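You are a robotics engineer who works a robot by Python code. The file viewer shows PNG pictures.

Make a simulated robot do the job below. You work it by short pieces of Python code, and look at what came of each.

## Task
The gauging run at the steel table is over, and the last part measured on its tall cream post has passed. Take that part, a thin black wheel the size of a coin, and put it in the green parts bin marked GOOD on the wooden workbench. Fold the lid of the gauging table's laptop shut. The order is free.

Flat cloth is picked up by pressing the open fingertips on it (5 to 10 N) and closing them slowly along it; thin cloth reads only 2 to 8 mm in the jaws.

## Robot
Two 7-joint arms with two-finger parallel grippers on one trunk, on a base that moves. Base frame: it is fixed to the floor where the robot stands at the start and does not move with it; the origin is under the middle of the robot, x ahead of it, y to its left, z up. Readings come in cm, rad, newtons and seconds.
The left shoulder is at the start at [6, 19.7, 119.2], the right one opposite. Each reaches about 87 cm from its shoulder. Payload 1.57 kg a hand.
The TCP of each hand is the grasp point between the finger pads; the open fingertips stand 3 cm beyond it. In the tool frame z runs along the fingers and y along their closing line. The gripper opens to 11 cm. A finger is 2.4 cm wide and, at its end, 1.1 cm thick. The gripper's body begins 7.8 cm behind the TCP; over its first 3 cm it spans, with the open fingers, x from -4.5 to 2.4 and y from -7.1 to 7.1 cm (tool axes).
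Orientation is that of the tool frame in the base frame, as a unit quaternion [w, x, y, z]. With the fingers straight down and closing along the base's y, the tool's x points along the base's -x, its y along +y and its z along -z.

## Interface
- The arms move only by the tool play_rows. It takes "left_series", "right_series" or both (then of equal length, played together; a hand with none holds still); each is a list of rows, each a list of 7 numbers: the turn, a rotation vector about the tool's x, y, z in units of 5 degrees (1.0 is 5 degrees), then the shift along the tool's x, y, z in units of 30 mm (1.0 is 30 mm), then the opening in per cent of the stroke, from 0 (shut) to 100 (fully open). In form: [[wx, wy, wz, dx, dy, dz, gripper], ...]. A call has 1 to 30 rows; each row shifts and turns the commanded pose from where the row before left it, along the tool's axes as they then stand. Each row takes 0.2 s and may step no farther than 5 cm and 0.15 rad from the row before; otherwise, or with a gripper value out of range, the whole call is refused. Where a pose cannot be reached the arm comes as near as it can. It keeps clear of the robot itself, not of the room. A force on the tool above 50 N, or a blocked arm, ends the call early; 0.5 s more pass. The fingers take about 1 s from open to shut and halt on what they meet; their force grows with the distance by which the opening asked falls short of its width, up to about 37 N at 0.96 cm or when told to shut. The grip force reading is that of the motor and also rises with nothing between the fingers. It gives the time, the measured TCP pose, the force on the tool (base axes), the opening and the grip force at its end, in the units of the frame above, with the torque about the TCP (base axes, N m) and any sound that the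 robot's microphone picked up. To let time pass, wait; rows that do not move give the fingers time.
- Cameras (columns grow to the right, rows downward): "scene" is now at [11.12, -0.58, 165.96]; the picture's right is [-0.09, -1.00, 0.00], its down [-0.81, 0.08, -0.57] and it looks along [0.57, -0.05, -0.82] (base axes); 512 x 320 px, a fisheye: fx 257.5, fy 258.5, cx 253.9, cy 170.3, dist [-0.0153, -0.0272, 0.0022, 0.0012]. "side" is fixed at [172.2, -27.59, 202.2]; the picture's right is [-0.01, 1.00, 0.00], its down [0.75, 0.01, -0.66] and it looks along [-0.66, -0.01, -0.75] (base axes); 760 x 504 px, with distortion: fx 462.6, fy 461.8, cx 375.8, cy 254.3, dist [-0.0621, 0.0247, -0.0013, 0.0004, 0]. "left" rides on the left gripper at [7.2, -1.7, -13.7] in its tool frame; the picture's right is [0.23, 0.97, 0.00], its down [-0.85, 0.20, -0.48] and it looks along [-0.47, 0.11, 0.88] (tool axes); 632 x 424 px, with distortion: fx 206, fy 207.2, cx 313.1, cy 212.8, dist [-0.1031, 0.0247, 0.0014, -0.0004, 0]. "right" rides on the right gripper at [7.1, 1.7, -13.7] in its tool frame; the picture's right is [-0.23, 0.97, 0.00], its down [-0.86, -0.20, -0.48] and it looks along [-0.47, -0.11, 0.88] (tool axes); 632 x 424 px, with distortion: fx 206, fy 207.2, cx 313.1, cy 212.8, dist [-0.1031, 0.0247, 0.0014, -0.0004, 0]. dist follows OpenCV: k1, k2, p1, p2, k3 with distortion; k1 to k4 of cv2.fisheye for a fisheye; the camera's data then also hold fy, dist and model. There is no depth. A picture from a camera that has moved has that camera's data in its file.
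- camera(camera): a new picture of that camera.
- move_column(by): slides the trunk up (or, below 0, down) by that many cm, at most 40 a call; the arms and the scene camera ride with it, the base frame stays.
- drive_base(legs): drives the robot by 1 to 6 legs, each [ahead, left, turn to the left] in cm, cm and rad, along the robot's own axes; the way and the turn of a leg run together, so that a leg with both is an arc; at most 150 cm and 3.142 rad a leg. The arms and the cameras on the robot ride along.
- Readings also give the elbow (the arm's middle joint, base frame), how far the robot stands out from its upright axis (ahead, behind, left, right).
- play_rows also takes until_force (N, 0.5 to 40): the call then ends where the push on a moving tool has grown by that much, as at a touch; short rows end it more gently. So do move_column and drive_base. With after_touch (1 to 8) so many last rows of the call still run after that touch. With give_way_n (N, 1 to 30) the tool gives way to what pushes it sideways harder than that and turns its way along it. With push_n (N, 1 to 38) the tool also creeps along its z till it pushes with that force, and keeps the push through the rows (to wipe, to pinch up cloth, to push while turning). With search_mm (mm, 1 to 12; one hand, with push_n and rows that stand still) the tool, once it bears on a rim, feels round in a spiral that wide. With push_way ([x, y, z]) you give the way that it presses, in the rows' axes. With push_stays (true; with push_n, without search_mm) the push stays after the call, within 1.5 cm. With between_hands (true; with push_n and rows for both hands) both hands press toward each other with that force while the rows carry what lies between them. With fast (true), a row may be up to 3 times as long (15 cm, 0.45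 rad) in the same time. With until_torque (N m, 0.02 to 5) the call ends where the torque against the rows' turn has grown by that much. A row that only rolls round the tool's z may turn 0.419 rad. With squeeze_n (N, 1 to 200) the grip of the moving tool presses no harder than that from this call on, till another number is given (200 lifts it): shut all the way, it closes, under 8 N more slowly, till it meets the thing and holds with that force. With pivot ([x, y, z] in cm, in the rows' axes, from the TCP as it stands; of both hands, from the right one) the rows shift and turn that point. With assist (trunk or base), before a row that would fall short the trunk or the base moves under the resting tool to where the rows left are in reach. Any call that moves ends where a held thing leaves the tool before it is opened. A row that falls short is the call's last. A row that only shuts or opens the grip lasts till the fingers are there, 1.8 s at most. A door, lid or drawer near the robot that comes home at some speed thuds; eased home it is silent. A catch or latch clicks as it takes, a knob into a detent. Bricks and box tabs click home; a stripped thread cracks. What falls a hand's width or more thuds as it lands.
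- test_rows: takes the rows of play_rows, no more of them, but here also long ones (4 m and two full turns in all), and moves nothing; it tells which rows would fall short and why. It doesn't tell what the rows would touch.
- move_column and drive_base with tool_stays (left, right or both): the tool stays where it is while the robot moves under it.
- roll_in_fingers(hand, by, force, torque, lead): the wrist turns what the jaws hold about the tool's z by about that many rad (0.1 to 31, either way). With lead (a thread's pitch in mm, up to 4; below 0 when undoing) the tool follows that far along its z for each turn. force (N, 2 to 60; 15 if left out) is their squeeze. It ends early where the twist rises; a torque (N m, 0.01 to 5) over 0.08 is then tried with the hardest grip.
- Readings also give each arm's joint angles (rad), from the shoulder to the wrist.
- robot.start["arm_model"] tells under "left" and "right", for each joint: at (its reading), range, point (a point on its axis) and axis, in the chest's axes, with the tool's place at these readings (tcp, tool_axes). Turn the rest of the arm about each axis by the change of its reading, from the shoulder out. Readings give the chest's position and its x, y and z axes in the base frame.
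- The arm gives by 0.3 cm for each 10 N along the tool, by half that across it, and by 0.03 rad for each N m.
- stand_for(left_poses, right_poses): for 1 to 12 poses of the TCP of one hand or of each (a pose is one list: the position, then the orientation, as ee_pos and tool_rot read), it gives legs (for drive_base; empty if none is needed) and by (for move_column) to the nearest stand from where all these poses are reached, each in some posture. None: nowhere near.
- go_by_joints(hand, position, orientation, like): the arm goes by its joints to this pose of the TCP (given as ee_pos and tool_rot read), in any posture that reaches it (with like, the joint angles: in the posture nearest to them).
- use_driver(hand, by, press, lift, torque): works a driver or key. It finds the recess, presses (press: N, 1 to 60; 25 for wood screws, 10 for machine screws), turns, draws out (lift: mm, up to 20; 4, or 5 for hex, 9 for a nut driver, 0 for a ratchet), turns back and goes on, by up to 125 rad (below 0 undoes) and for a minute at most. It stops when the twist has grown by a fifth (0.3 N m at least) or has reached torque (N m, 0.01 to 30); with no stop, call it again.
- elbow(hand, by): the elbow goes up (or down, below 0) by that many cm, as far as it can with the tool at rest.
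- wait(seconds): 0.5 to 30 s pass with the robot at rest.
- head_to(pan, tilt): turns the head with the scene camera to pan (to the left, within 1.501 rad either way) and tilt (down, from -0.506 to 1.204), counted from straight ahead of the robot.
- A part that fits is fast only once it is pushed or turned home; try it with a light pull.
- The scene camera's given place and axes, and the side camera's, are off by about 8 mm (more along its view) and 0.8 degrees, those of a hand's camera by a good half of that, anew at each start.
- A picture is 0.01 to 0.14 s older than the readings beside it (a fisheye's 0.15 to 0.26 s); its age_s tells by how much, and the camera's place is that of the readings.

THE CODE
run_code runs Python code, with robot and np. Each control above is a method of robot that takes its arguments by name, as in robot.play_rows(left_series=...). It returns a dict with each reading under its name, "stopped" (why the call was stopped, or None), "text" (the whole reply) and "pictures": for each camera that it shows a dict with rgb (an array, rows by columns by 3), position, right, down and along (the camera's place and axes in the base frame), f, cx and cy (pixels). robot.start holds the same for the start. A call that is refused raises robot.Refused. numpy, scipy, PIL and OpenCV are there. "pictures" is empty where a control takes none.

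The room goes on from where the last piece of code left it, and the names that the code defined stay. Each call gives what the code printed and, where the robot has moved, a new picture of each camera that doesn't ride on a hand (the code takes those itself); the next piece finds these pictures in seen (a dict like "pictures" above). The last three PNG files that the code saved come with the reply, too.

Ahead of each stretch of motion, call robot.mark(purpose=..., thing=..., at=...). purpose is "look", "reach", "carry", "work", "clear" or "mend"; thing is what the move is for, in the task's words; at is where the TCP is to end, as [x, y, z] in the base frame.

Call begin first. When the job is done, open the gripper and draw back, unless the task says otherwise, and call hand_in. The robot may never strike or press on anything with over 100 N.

Request:
begin()

```text
The code runs in /workdir/runs/start0.
t: 0.0
left_ee_pos: [42.78, 37.05, 137.52]
left_tool_rot: [-0.001, 0.0, 1.0, -0.001]
left_contact_force: [0.4, 0.2, 0.1]
left_ft_torque: [0.0, -0.04, -0.06]
left_width: 10.99
left_grip_force: 0.0
left_joint angles: [0.391, 0.302, -0.077, 0.909, 0.024, 1.93, -0.456]
left_elbow: [17.38, 24.91, 147.72]
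right_ee_pos: [44.67, -5.9, 137.54]
right_tool_rot: [0.001, 0.0, 1.0, -0.001]
right_contact_force: [0.0, -0.2, -0.5]
right_ft_torque: [0.0, 0.01, -0.06]
right_width: 11.0
right_grip_force: 0.1
right_joint angles: [-0.089, 0.339, 0.421, 0.878, -0.147, 1.948, 0.433]
right_elbow: [18.87, -17.32, 147.53]
trunk travel left (down, up): [-68.7, 30.3]
robot x, y, heading: [-0.1, 0.05, 0.001]
stands out: [49.5, 29.0, 44.1, 26.9]
chest position: [0.3, 0.05, 119.13]
chest axes: [[1.0, 0.0, -0.002], [0.0, 1.0, -0.0009], [0.002, 0.0009, 1.0]]
head pan, tilt: [-0.093, 0.956]
at 0 s; pictures: scene, side
```

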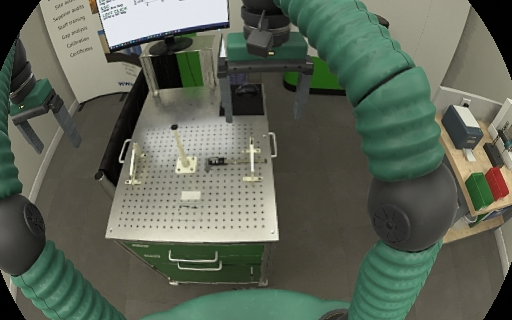

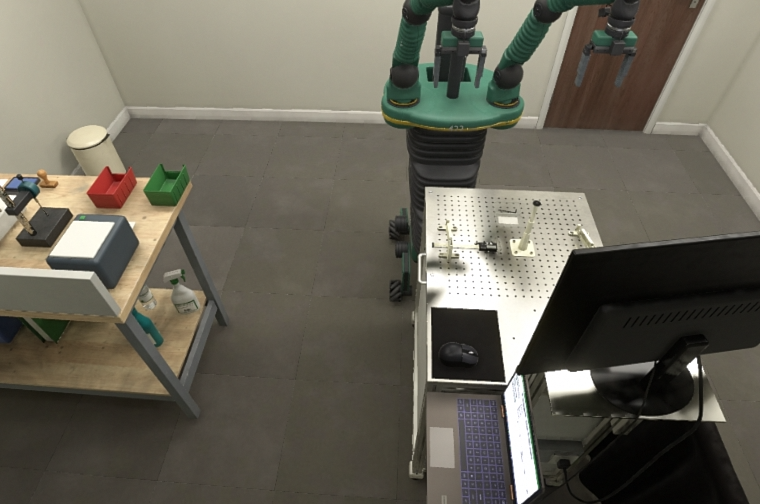

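```python
from PIL import Image
import cv2, json
print(robot.start.keys())
for k,v in robot.start.items():
    if k not in('pictures','text'): print(k,v)
P=robot.start['pictures']
for k,v in P.items():
    print(k,{a:b for a,b in v.items() if a!='rgb'})
def save(p,name,box=None,s=2):
    im=Image.fromarray(p['rgb'] if isinstance(p,dict) else p)
    if box: im=im.crop(box)
    im=im.resize((int(im.width*s),int(im.height*s)),Image.LANCZOS); im.save(name)
L=robot.camera(camera='left'); R=robot.camera(camera='right')
print(L['text'])
save(L['pictures']['left'],'l.png');save(R['pictures']['right'],'r.png');save(P['side'],'s.png')
```

```text
dict_keys(['stopped', 'text', 't', 'left_ee_pos', 'left_tool_rot', 'left_contact_force', 'left_ft_torque', 'left_width', 'left_grip_force', 'left_joint angles', 'left_elbow', 'right_ee_pos', 'right_tool_rot', 'right_contact_force', 'right_ft_torque', 'right_width', 'right_grip_force', 'right_joint angles', 'right_elbow', 'trunk travel left (down, up)', 'robot x, y, heading', 'stands out', 'chest position', 'chest axes', 'head pan, tilt', 'pictures', 'arm_model'])
stopped None
t 0.0
left_ee_pos [42.78, 37.05, 137.52]
left_tool_rot [-0.001, 0.0, 1.0, -0.001]
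left_contact_force [0.4, 0.2, 0.1]
left_ft_torque [0.0, -0.04, -0.06]
left_width 10.99
left_grip_force 0.0
left_joint angles [0.391, 0.302, -0.077, 0.909, 0.024, 1.93, -0.456]
left_elbow [17.38, 24.91, 147.72]
right_ee_pos [44.67, -5.9, 137.54]
right_tool_rot [0.001, 0.0, 1.0, -0.001]
right_contact_force [0.0, -0.2, -0.5]
right_ft_torque [0.0, 0.01, -0.06]
right_width 11.0
right_grip_force 0.1
right_joint angles [-0.089, 0.339, 0.421, 0.878, -0.147, 1.948, 0.433]
right_elbow [18.87, -17.32, 147.53]
trunk travel left (down, up) [-68.7, 30.3]
robot x, y, heading [-0.1, 0.05, 0.001]
stands out [49.5, 29.0, 44.1, 26.9]
chest position [0.3, 0.05, 119.13]
chest axes [[1.0, 0.0, -0.002], [0.0, 1.0, -0.0009], [0.002, 0.0009, 1.0]]
head pan, tilt [-0.093, 0.956]
arm_model {'left': {'at': [0.39183, 0.30142, -0.0761, 0.91001, 0.02461, 1.92999, -0.45588], 'range': [[-2.25147, 2.25147], [-0.31416, 2.70526], [-2.56563, 2.56563], [0.03491, 2.56563], [-2.86234, 2.86234], [-2.00713, 2.00713], [-3.00197, 3.00197]], 'point': [[5.79, 19.62, -9.87], [5.77, 19.61, 0.13], [8.31, 20.65, 9.03], [17.25, 24.64, 28.76], [24.48, 28.09, 35.59], [42.14, 36.75, 43.04], [42.16, 36.76, 36.04]], 'axis': [[-0.002, -0.0009, 1.0], [-0.3819, 0.9242, 0.0001], [-0.2726, -0.1125, -0.9555], [-0.4479, 0.8938, 0.0226], [-0.8396, -0.4118, -0.3543], [-0.4402, 0.8979, -0.0004], [-0.0029, -0.0009, 1.0]], 'slides': [False, False, False, False, False, False, False], 'tcp': [42.21, 36.77, 18.74], 'tool_axes': [[-1.0, 0.0, -0.0029], [0.0, 1.0, 0.0009], [0.0029, 0.0009, -1.0]]}, 'right': {'at': [-0.08831, 0.33929, 0.4208, 0.87738, -0.14748, 1.94744, 0.43354], 'range': [[-2.25147, 2.25147], [-0.31416, 2.70526], [-2.56563, 2.56563], [0.03491, 2.56563], [-2.86234, 2.86234], [-2.00713, 2.00713], [-3.00197, 3.00197]], 'point': [[5.79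, -19.82, -9.91], [5.77, -19.83, 0.09], [8.84, -19.57, 8.88], [18.92, -17.23, 28.33], [26.3, -14.39, 35.26], [44.04, -6.19, 43.07], [44.06, -6.19, 36.07]], 'axis': [[0.002, 0.0009, -1.0], [-0.0882, 0.9961, 0.0008], [0.3297, 0.0285, 0.9437], [-0.4645, 0.8751, 0.1359], [0.8429, 0.3897, 0.3711], [-0.4195, 0.9078, -0.0005], [0.0034, 0.001, -1.0]], 'slides': [False, False, False, False, False, False, False], 'tcp': [44.12, -6.17, 18.77], 'tool_axes': [[-1.0, 0.0006, -0.0034], [0.0006, 1.0, 0.001], [0.0034, 0.001, -1.0]]}}
scene {'position': array([ 11.12,  -0.58, 165.96]), 'right': array([-0.0932, -0.9957,  0.0011]), 'down': array([-0.8147,  0.0756, -0.5749]), 'along': array([ 0.5723, -0.0545, -0.8182]), 'f': 257.5, 'cx': 253.9, 'cy': 170.3, 'fy': 258.5, 'dist': array([-0.0153, -0.0272,  0.0022,  0.0012]), 'model': 'fisheye', 'age_s': 0.184}
right {'position': array([ 37.57,  -4.36, 151.31]), 'right': array([ 2.291e-01,  9.734e-01, -6.000e-04]), 'down': array([ 0.855, -0.201,  0.478]), 'along': array([ 0.4653, -0.1101, -0.8783]), 'f': 206.0, 'cx': 313.1, 'cy': 212.8, 'fy': 207.2, 'dist': array([-0.1031,  0.0247,  0.0014, -0.0004,  0.    ]), 'model': 'radial', 'age_s': 0.042}
left {'position': array([ 35.61,  35.29, 151.07]), 'right': array([-0.2266,  0.9739, -0.001 ]), 'down': array([0.8557, 0.1996, 0.4773]), 'along': array([ 0.4651,  0.1073, -0.8788]), 'f': 206.0, 'cx': 313.1, 'cy': 212.8, 'fy': 207.2, 'dist': array([-0.1031,  0.0247,  0.0014, -0.0004,  0.    ]), 'model': 'radial', 'age_s': 0.038}
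side {'position': array([172.2 , -27.59, 202.2 ]), 'right': array([-0.0124,  0.9999,  0.    ]), 'down': array([ 0.7481,  0.0093, -0.6635]), 'along': array([-0.6635, -0.0082, -0.7481]), 'f': 462.6, 'cx': 375.8, 'cy': 254.3, 'fy': 461.8, 'dist': array([-0.0621,  0.0247, -0.0013,  0.0004,  0.    ]), 'model': 'radial', 'age_s': 0.03}
taken
at 0 s; pictures: l.png, r.png, s.png
```

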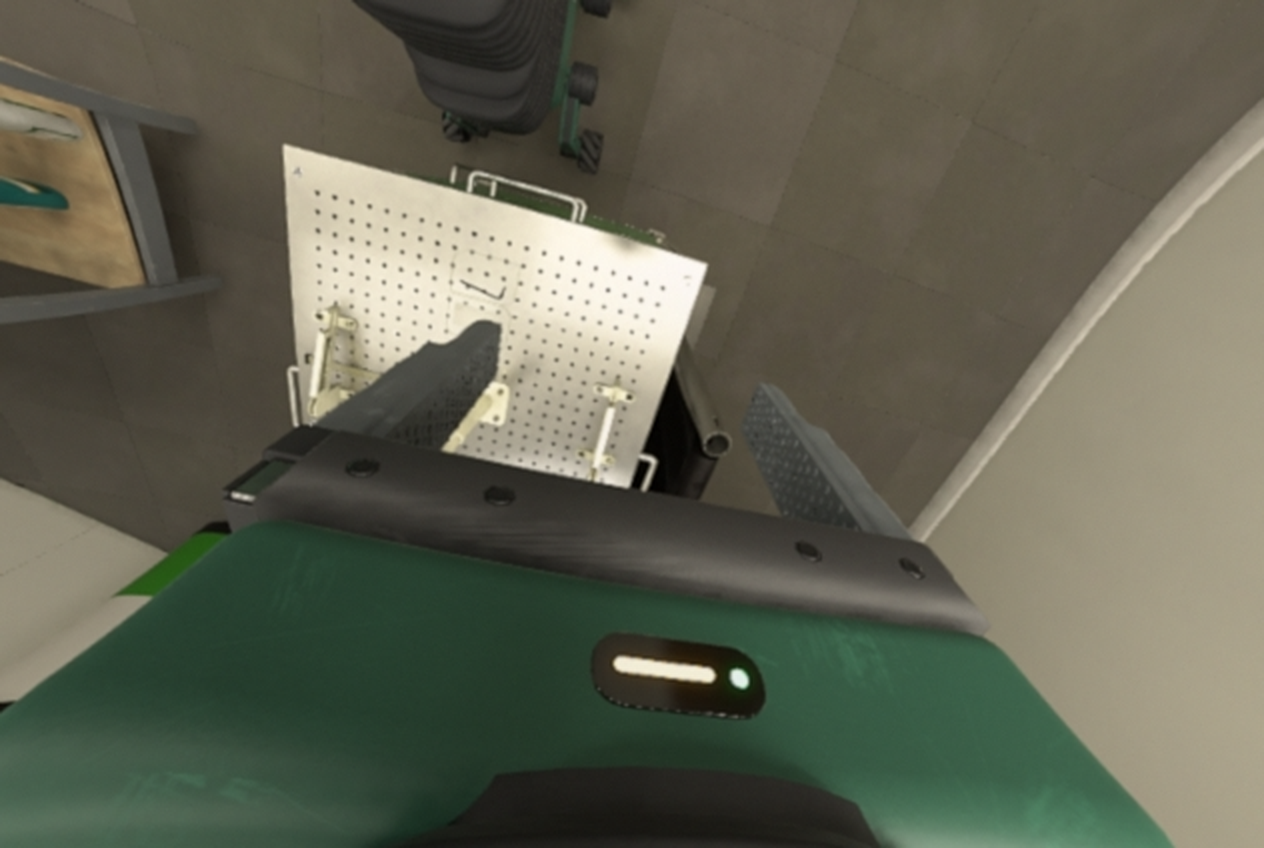

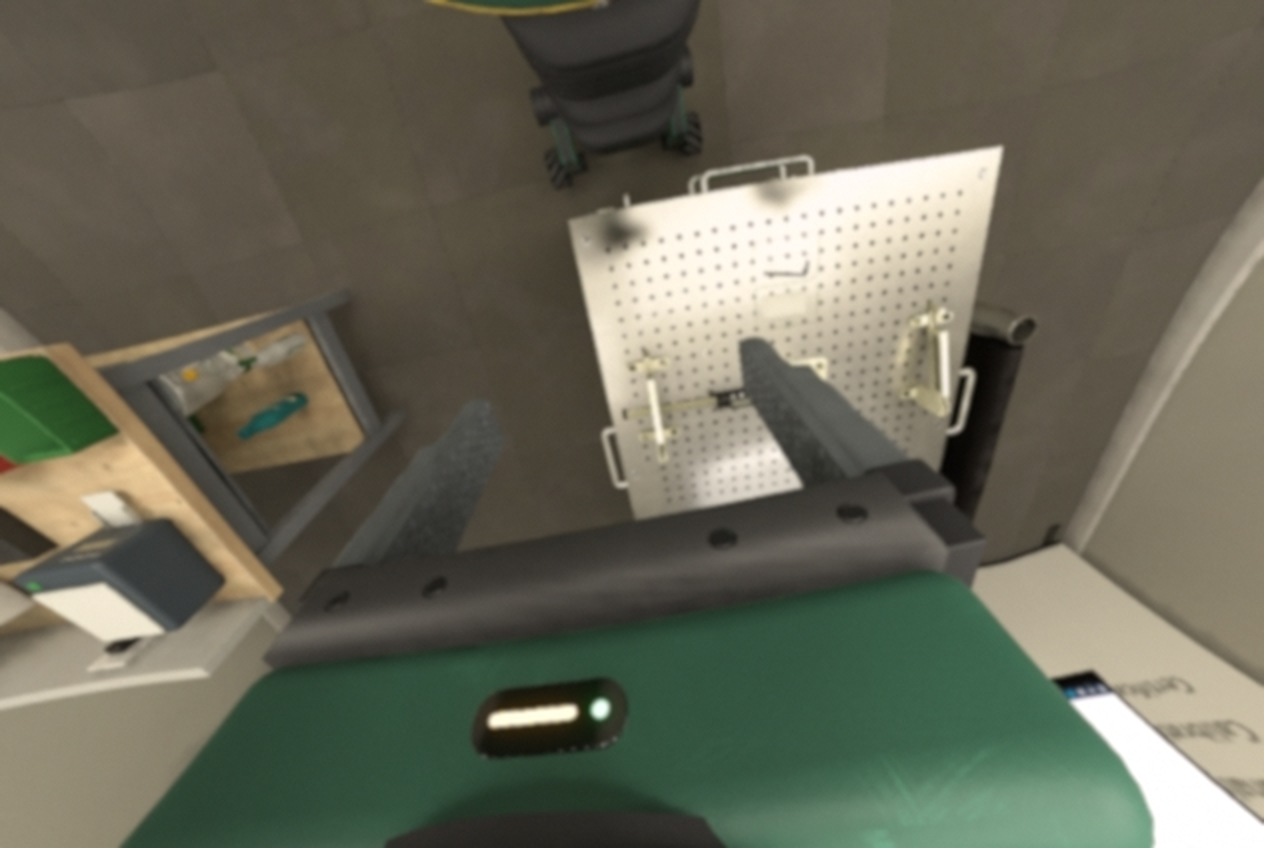

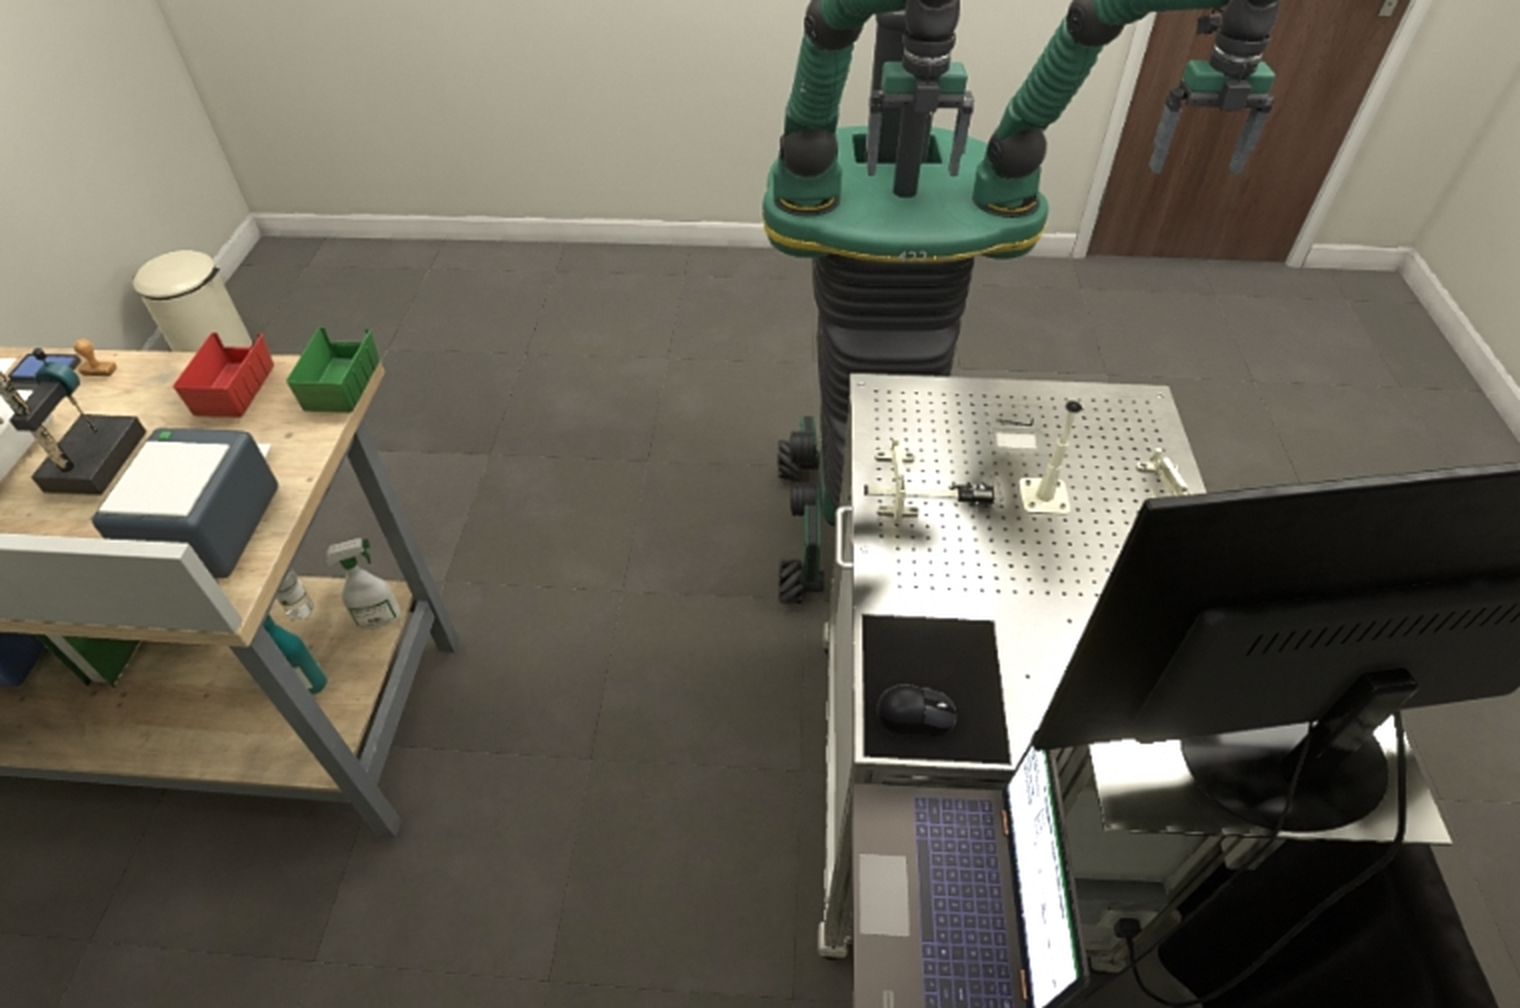

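```python
from scipy.spatial.transform import Rotation as Rot
from scipy.optimize import least_squares
np.set_printoptions(precision=3,suppress=True)
def K(p): return np.array([[p['f'],0,p['cx']],[0,p['fy'],p['cy']],[0,0,1.]])
def RM(p):
    M=np.array([p['right'],p['down'],p['along']]).T
    u,s,vt=np.linalg.svd(M); return u@vt
def ray(p,u,v):
    pt=np.array([[[u,v]]],float)
    if p['model']=='fisheye': n=cv2.fisheye.undistortPoints(pt,K(p),np.array(p['dist'],float))[0,0]
    else: n=cv2.undistortPointsIter(pt,K(p),np.array(p['dist'],float),None,None,(3,100,1e-9))[0,0]
    d=RM(p)@np.array([n[0],n[1],1]); return np.array(p['position'],float),d/np.linalg.norm(d)
def proj(p,X):
    X=np.atleast_2d(np.array(X,float)); c=(X-p['position'])@RM(p)
    if p['model']=='fisheye': r=cv2.fisheye.projectPoints(c[None],np.zeros(3),np.zeros(3),K(p),np.array(p['dist'],float))[0]
    else: r=cv2.projectPoints(c,np.zeros(3),np.zeros(3),K(p),np.array(p['dist'],float))[0]
    return r.reshape(-1,2).squeeze()
def tri(*obs):
    A=np.zeros((3,3));b=np.zeros(3);rs=[ray(*o) for o in obs]
    for o,d in rs:
        M=np.eye(3)-np.outer(d,d);A+=M;b+=M@o
    X=np.linalg.solve(A,b)
    return X,[round(float(np.linalg.norm(np.cross(X-o,d))),2) for o,d in rs]
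def onz(p,u,v,z):
    o,d=ray(p,u,v); return o+d*(z-o[2])/d[2]
from PIL import ImageDraw
def crop(p,name,box,s=6,step=10,gam=1.0):
    a=p['rgb'] if isinstance(p,dict) else p
    a=(255*(a/255.)**gam).astype(np.uint8)
    im=Image.fromarray(a).crop(box); im=im.resize((im.width*s,im.height*s),Image.BICUBIC)
    d=ImageDraw.Draw(im)
    for u in range(-(-box[0]//step)*step,box[2],step):
        x=(u-box[0]+.5)*s; d.line([x,0,x,6],fill='red'); d.text((x+2,6),str(u),fill='red')
    for v in range(-(-box[1]//step)*step,box[3],step):
        y=(v-box[1]+.5)*s; d.line([0,y,6,y],fill='red'); d.text((8,y-5),str(v),fill='red')
    for u in range(-(-box[0]//step)*step,box[2],step):
        for v in range(-(-box[1]//step)*step,box[3],step):
            x=(u-box[0]+.5)*s;y=(v-box[1]+.5)*s; d.point([(x,y),(x+1,y),(x,y+1),(x-1,y),(x,y-1)],fill='red')
    im.save(name)
def pic(c,n=1):
    ps=[robot.camera(camera=c)['pictures'][c] for i in range(n)]
    p=dict(ps[0]); p['rgb']=np.mean([q['rgb'] for q in ps],0).round().astype(np.uint8); return p
S0=pic('scene',6); D0=pic('side',6); L0=pic('left',4); R0=pic('right',4)
crop(S0,'a.png',(130,100,280,220),8)
crop(D0,'b.png',(470,180,600,280),9)
crop(D0,'c.png',(400,330,620,504),6)
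```

```text
at 0 s; pictures: a.png, b.png, c.png
```

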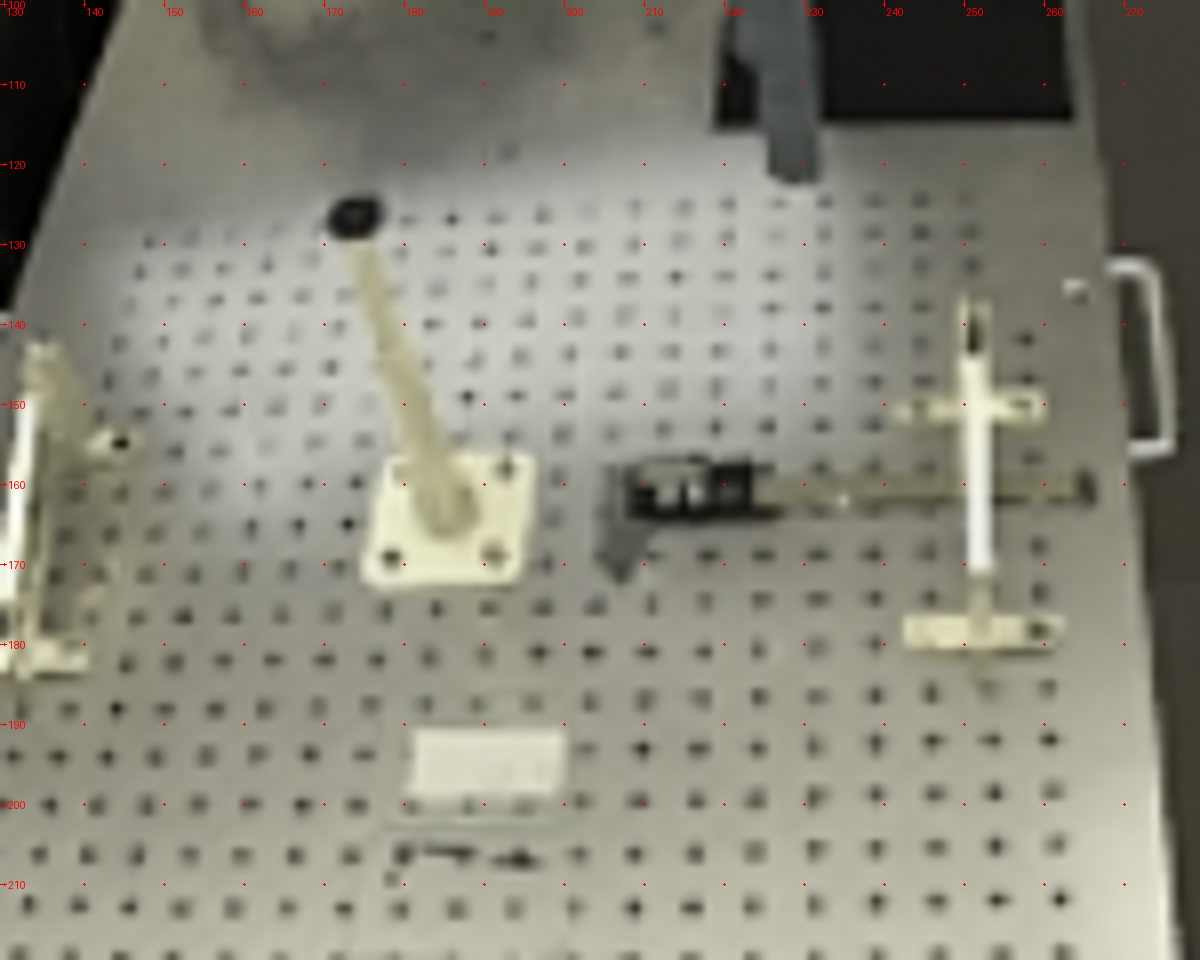

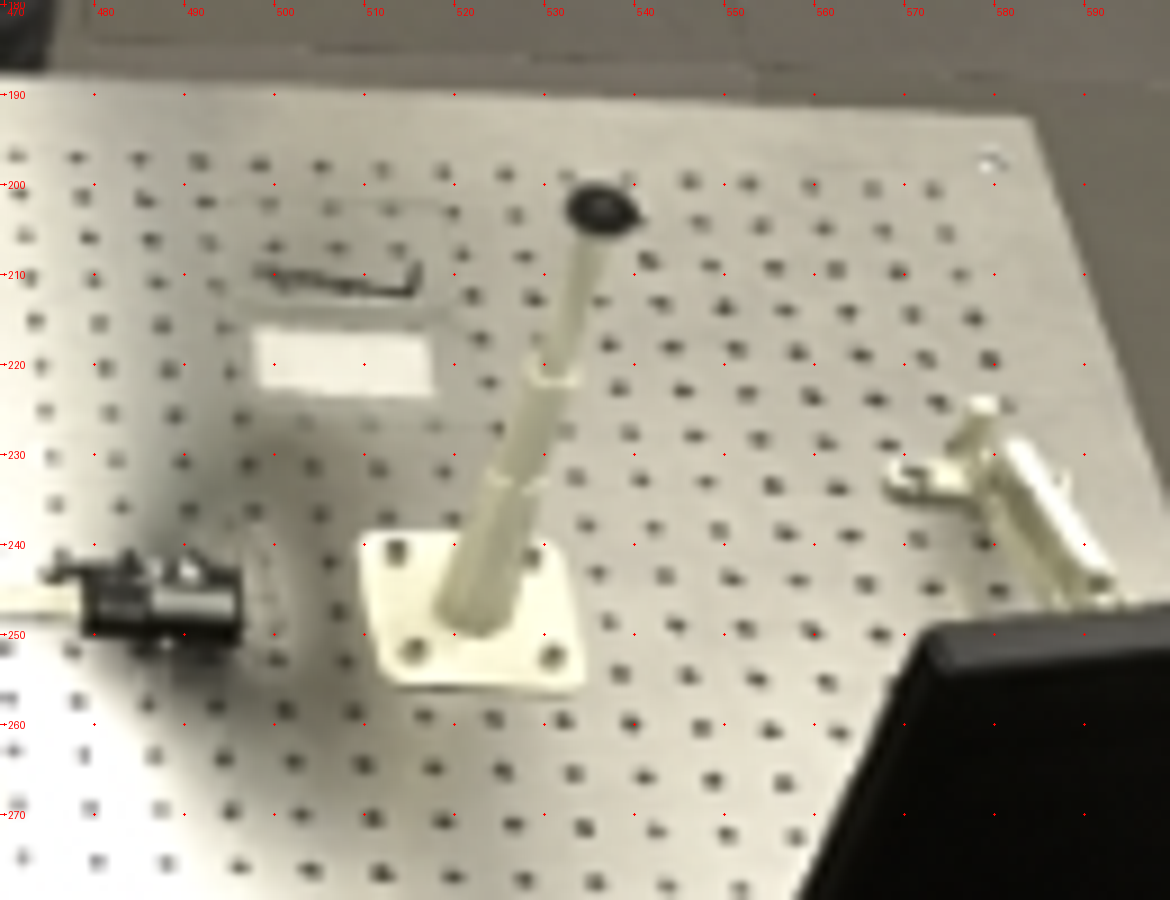

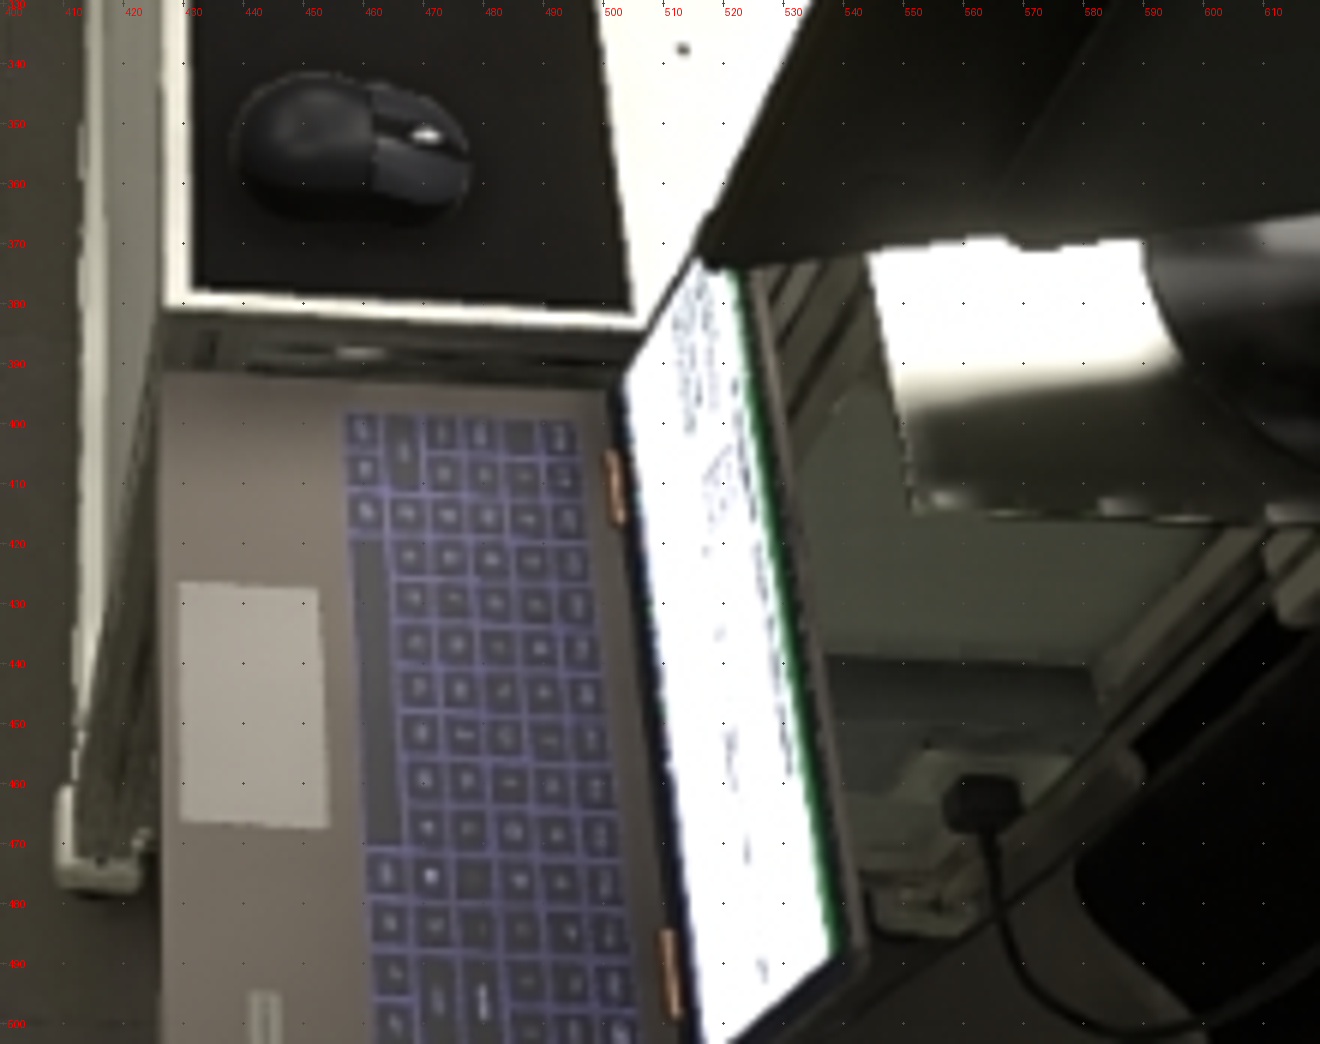

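```python
print('wheel',tri((S0,173.9,126.6),(D0,536.4,202.8)))
print('hole',tri((S0,178.4,169),(D0,528.3,241.3)))
print('hole',tri((S0,191.1,168.8),(D0,513.6,240.7)))
print('hole',tri((S0,192.8,158),(D0,515.6,251.7)))
print('corner NR',tri((S0,278.5,240),(D0,425.3,187),(L0,141.5,72),(R0,284.5,110.5)))
print('corner NL',tri((S0,106,237.5),(D0,584,192.7),(L0,353.5,131.5),(R0,500.5,73)))
print('corner NR',tri((L0,141.5,72),(R0,284.5,110.5)))
print('corner NL',tri((L0,353.5,131.5),(R0,500.5,73)))
crop(S0,'a.png',(80,0,340,130),5,step=20,gam=.7)
crop(S0,'b.png',(412,80,512,260),6)
crop(D0,'c.png',(70,140,220,240),8)
```

```text
wheel (array([ 69.29 ,  19.185, 110.035]), [0.19, 0.19])
hole (array([66.881, 21.983, 90.688]), [0.15, 0.15])
hole (array([66.588, 17.123, 90.592]), [0.15, 0.15])
hole (array([71.558, 16.782, 90.621]), [0.08, 0.08])
corner NR (array([ 37.43 , -11.397,  89.306]), [0.52, 0.86, 0.51, 1.07])
corner NL (array([40.361, 48.275, 89.259]), [0.62, 0.5, 0.36, 0.81])
corner NR (array([ 37.231, -12.651,  88.06 ]), [0.22, 0.22])
corner NL (array([40.171, 48.435, 87.832]), [0.04, 0.04])
at 0 s; pictures: a.png, b.png, c.png
```

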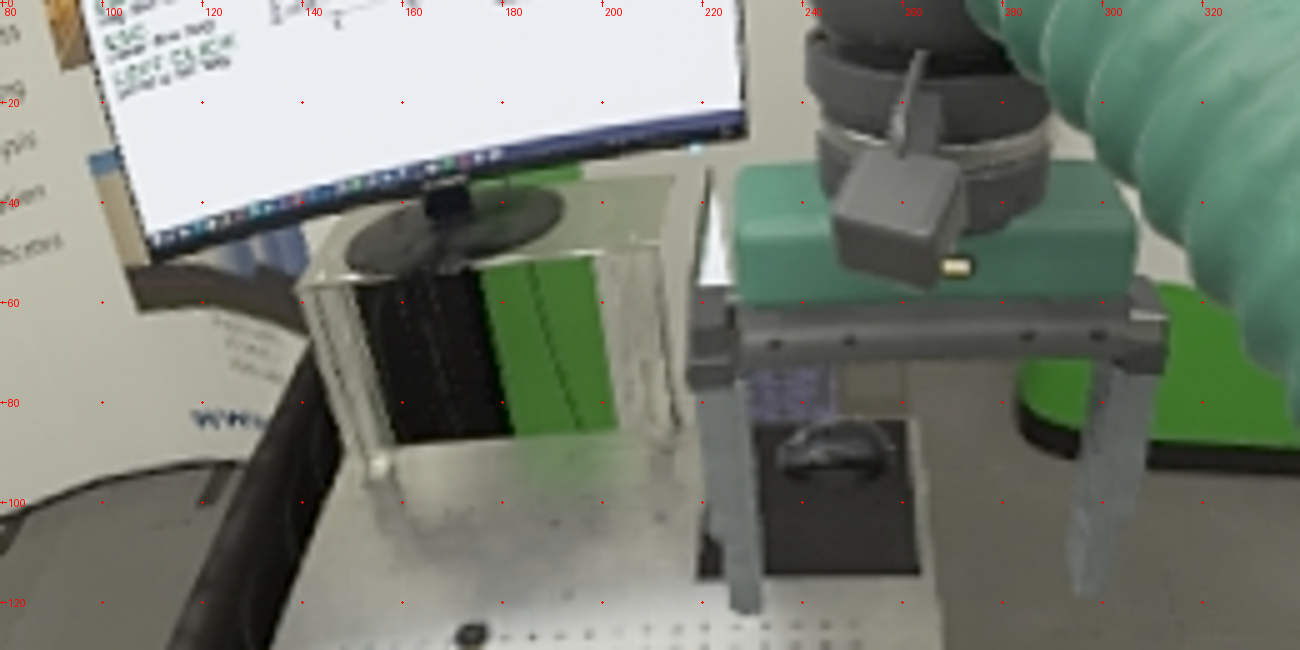

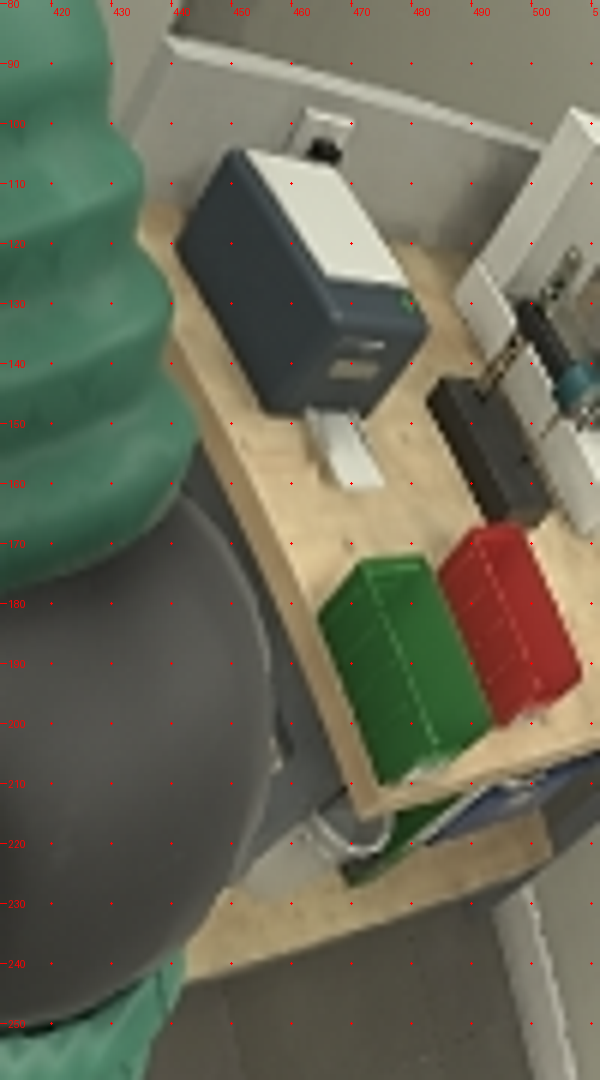

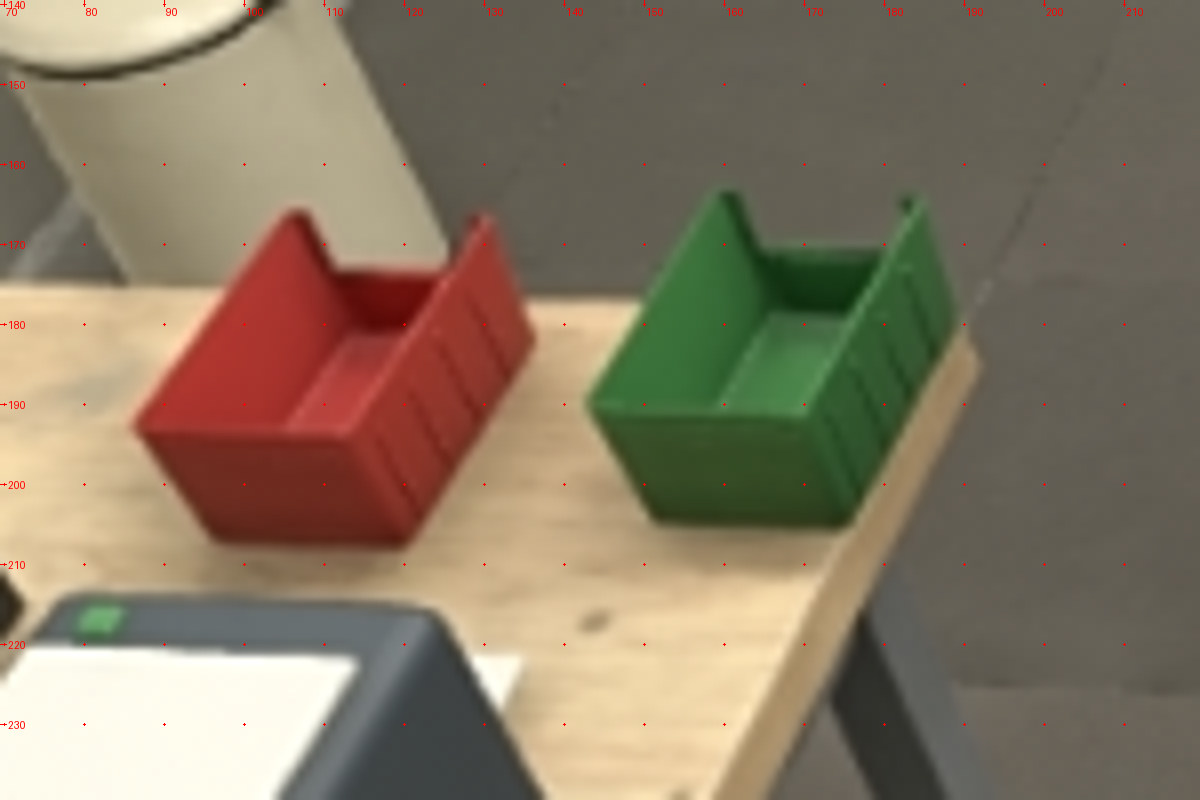

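```python
print('bin rear top near',tri((S0,472,172.8),(D0,170.5,191.3)))
print('bin rear top far',tri((S0,481.7,172.2),(D0,143,190)))
print('bin rear bottom near',tri((S0,464.5,182),(D0,176,205.5)))
print('bench corner',tri((S0,473.5,214),(D0,188.5,178)))
print('bin front top near',tri((S0,483.5,202),(D0,184,164)))
for z in (88,90):
    print(z,'bench corners',onz(D0,188.5,178,z),onz(D0,118,315,z))
    print('table far right',onz(D0,426.7,380.6,z),onz(S0,263.5,83,z))
print('mat',tri((S0,263.7,114.5),(D0,430.8,307.5)),tri((S0,218.7,115.5),(D0,497,310)),tri((S0,261,83.5),(D0,431.5,377.5)))
for z in (86,88,90,92):
    print(z,'laptop',onz(D0,426.3,391.5,z),onz(D0,501,394.5,z),onz(D0,502,410,z),onz(D0,511.3,492,z))
for z in (104,108,112):
    print(z,'lid top',onz(D0,543.3,487,z),onz(D0,526,374,z))
print('green thing',onz(S0,283,84,0),onz(S0,310,94,0),onz(S0,339,94,0))
print('monitor corner',tri((S0,229,27),(D0,516,374)))
print('monitor shelf',tri((S0,214.5,34.5),(D0,552,414.5)))
print('bench legs',onz(D0,224,325,0),onz(D0,195,416,0),'table foot',onz(D0,410,478,0))
print('robot wheel',onz(D0,390,298,5),onz(D0,390,235,5))
print('wall',onz(D0,130,118,0),onz(D0,700,135,0),'trash',onz(D0,110,178,20))
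crop(S0,'a.png',(250,0,512,160),5,step=20,gam=.7)
```

```text
bin rear top near (array([  48.86 , -102.389,   96.723]), [0.96, 0.96])
bin rear top far (array([  48.406, -112.355,   96.577]), [0.61, 0.61])
bin rear bottom near (array([  48.586, -102.754,   89.568]), [0.87, 0.87])
bench corner (array([  32.318, -102.442,   88.299]), [0.05, 0.05])
bin front top near (array([  33.668, -101.712,   96.772]), [0.62, 0.62])
88 bench corners [  31.89  -102.696   88.   ] [  96.392 -106.036   88.   ]
table far right [115.888 -14.709  88.   ] [119.454 -15.751  88.   ]
90 bench corners [  34.347 -101.381   90.   ] [  97.72  -104.662   90.   ]
table far right [116.874 -14.935  90.   ] [116.674 -15.362  90.   ]
mat (array([ 93.367, -12.489,  89.861]), [0.15, 0.15]) (array([94.361,  6.958, 90.207]), [0.08, 0.08]) (array([116.064, -13.837,  90.228]), [0.19, 0.19])
86 laptop [118.073 -14.773  86.   ] [118.825   5.131  86.   ] [123.141   4.706  86.   ] [143.213   3.712  86.   ]
88 laptop [119.004 -14.994  88.   ] [119.744   4.567  88.   ] [123.985   4.15   88.   ] [143.712   3.173  88.   ]
90 laptop [119.936 -15.214  90.   ] [120.662   4.004  90.   ] [124.83    3.595  90.   ] [144.211   2.634  90.   ]
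92 laptop [120.868 -15.435  92.   ] [121.581   3.441  92.   ] [125.674   3.039  92.   ] [144.71    2.096  92.   ]
104 lid top [146.784   5.429 104.   ] [121.999   6.732 104.   ]
108 lid top [147.819   4.084 108.   ] [124.044   5.334 108.   ]
112 lid top [148.855   2.739 112.   ] [126.089   3.936 112.   ]
green thing [238.537 -53.98    0.   ] [219.589 -79.905   0.   ] [ 219.592 -113.595    0.   ]
monitor corner (array([128.557,   0.193, 116.82 ]), [0.02, 0.02])
monitor shelf (array([134.537,   7.853, 110.69 ]), [0.13, 0.13])
bench legs [  42.964 -107.871    0.   ] [  91.748 -110.249    0.   ] table foot [116.464 -14.173   0.   ]
robot wheel [ 28.005 -21.905   5.   ] [-18.08  -21.543   5.   ]
wall [-152.71  -231.472    0.   ] [-135.194  222.839    0.   ] trash [ -51.58  -198.162   20.   ]
at 0 s; pictures: a.png
```

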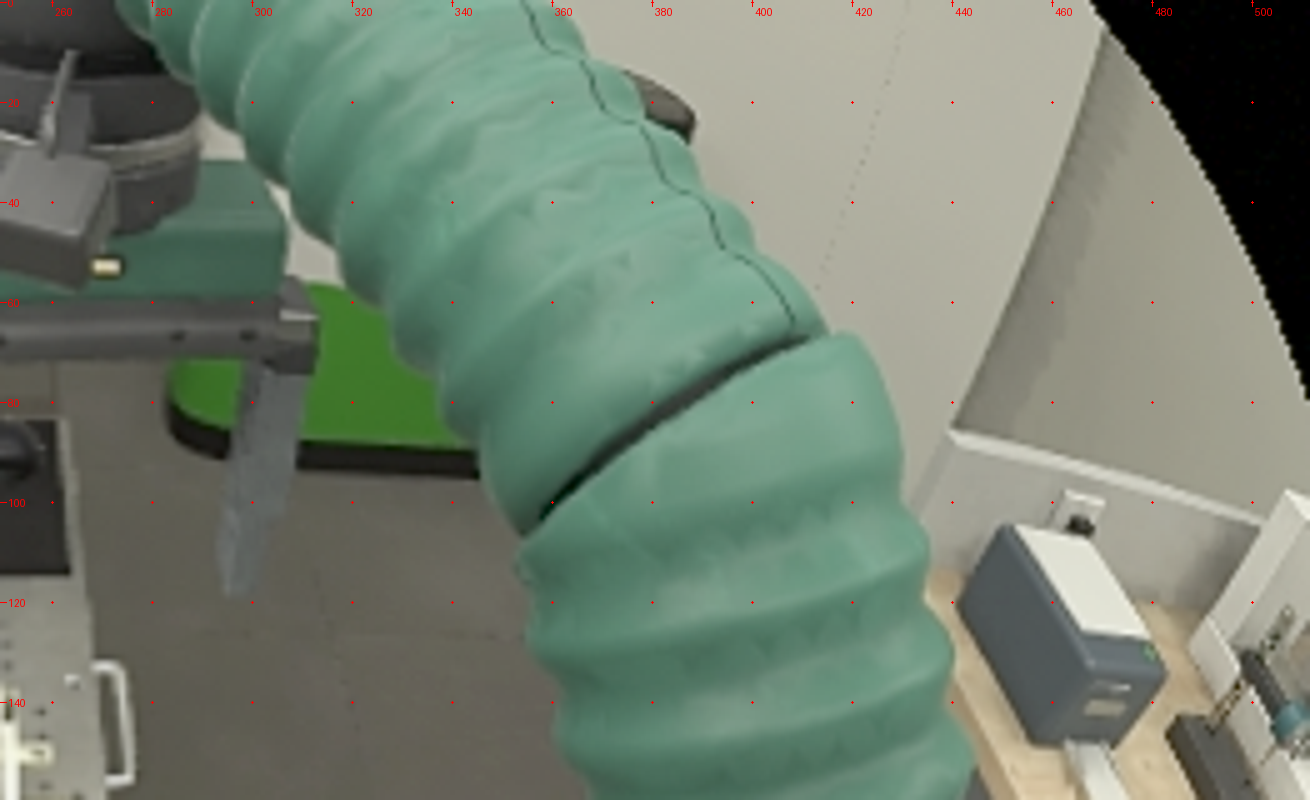

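```python
ST={k:v for k,v in robot.start.items()}
def upd(r,show=True):
    for k,v in r.items():
        if k!='pictures': ST[k]=v
    if show: print(r['text'])
    return r
def pose(h):
    q=ST[h+'_tool_rot']; return np.array(ST[h+'_ee_pos'],float),Rot.from_quat([q[1],q[2],q[3],q[0]])
def quat(R):
    q=R.as_quat(); return [q[3],q[0],q[1],q[2]]
def ori(az,tilt,roll=0):
    a,t=np.radians([az,tilt])
    z=np.array([np.sin(t)*np.cos(a),np.sin(t)*np.sin(a),-np.cos(t)]);y=np.array([-np.sin(a),np.cos(a),0]);x=np.cross(y,z)
    return Rot.from_matrix(np.array([x,y,z]).T)*Rot.from_rotvec([0,0,np.radians(roll)])
def rows_from(p,R,seq):
    rows=[]
    for q,Q,g in seq:
        rows.append([*map(float,np.degrees((R.inv()*Q).as_rotvec())/5),*map(float,R.inv().apply(q-p)/3),float(g)]);p,R=q,Q
    return rows
def seg(p,R,g0,q,Q,g1,n,via=None,ease=True):
    out=[];rv=(R.inv()*Q).as_rotvec();p=np.array(p,float);q=np.array(q,float)
    for i in range(1,n+1):
        s=i/n
        if ease: s=.3*s+.7*(3*s*s-2*s**3)
        pts=[p]+([np.array(v,float) for v in via] if via is not None else [])+[q]
        while len(pts)>1: pts=[a*(1-s)+b*s for a,b in zip(pts,pts[1:])]
        out.append((pts[0],R*Rot.from_rotvec(rv*s),g0+(g1-g0)*s))
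    return out
W=np.array([69.3,19.2,109.8])
RG=ori(30,42)
zt=RG.apply([0,0,1])
p,R=pose('right')
pre=W-8*zt+np.array([0,0,0.5])
sq=seg(p,R,100,pre,RG,45,14)
rows=rows_from(p,R,sq+[(W-1.8*zt,RG,45),(W-1.8*zt+[0,0,4],RG,45)])
print(pre,robot.test_rows(right_series=rows)['text'])
```

```text
[ 64.664  16.523 116.245] every row is in reach
at 0 s; pictures: scene, side
```

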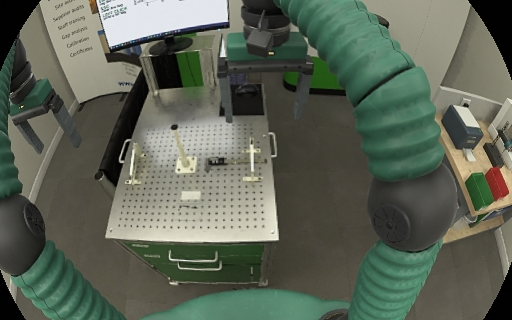

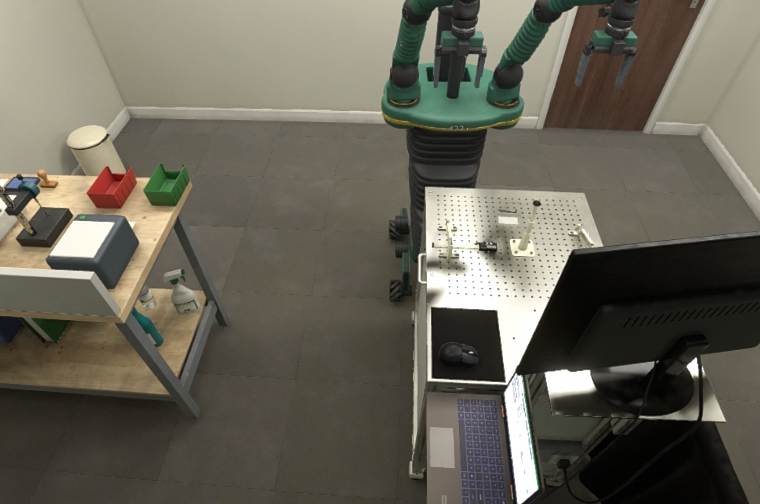

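```python
robot.mark(purpose='reach',thing='thin black wheel on the cream post',at=[float(v) for v in W-1.8*zt])
r=upd(robot.play_rows(right_series=rows_from(p,R,sq)))
R1=pic('right',6);S1=pic('scene',6);D1=pic('side',6)
print(proj(R1,W),quat(RG))
save(R1,'a.png')
crop(D1,'b.png',(470,120,580,230),9)
crop(S1,'c.png',(130,70,250,180),8)
```

```text
t: 4.1
left_ee_pos: [42.78, 37.07, 137.54]
left_tool_rot: [-0.001, 0.0, 1.0, -0.001]
left_contact_force: [0.1, -0.8, -0.6]
left_ft_torque: [0.0, 0.0, -0.02]
left_width: 10.99
left_grip_force: 0.1
left_joint angles: [0.391, 0.3, -0.077, 0.909, 0.024, 1.932, -0.456]
left_elbow: [17.38, 24.91, 147.72]
right_ee_pos: [64.69, 16.38, 116.39]
right_tool_rot: [0.345, -0.241, 0.902, 0.096]
right_contact_force: [-0.4, -0.8, 0.1]
right_ft_torque: [-0.01, 0.02, 0.01]
right_width: 4.88
right_grip_force: 0.0
right_joint angles: [-0.326, 0.688, 0.389, 1.25, -0.496, 0.539, 0.353]
right_elbow: [26.72, -11.28, 141.4]
right joints allow a turn about the tool's z of: [1.222, -3.665]
trunk travel left (down, up): [-68.7, 30.3]
robot x, y, heading: [-0.1, 0.05, 0.001]
stands out: [68.8, 29.0, 44.2, 28.1]
chest position: [0.21, 0.29, 119.12]
chest axes: [[1.0, 0.0, -0.0023], [0.0, 1.0, -0.0015], [0.0023, 0.0015, 1.0]]
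head pan, tilt: [-0.093, 0.956]
[313.735 172.423] [np.float64(0.3461568577800634), np.float64(-0.2416283945124098), np.float64(0.9017694448716104), np.float64(0.09275245049666295)]
at 4 s; pictures: scene, side, a.png, b.png, c.png
```

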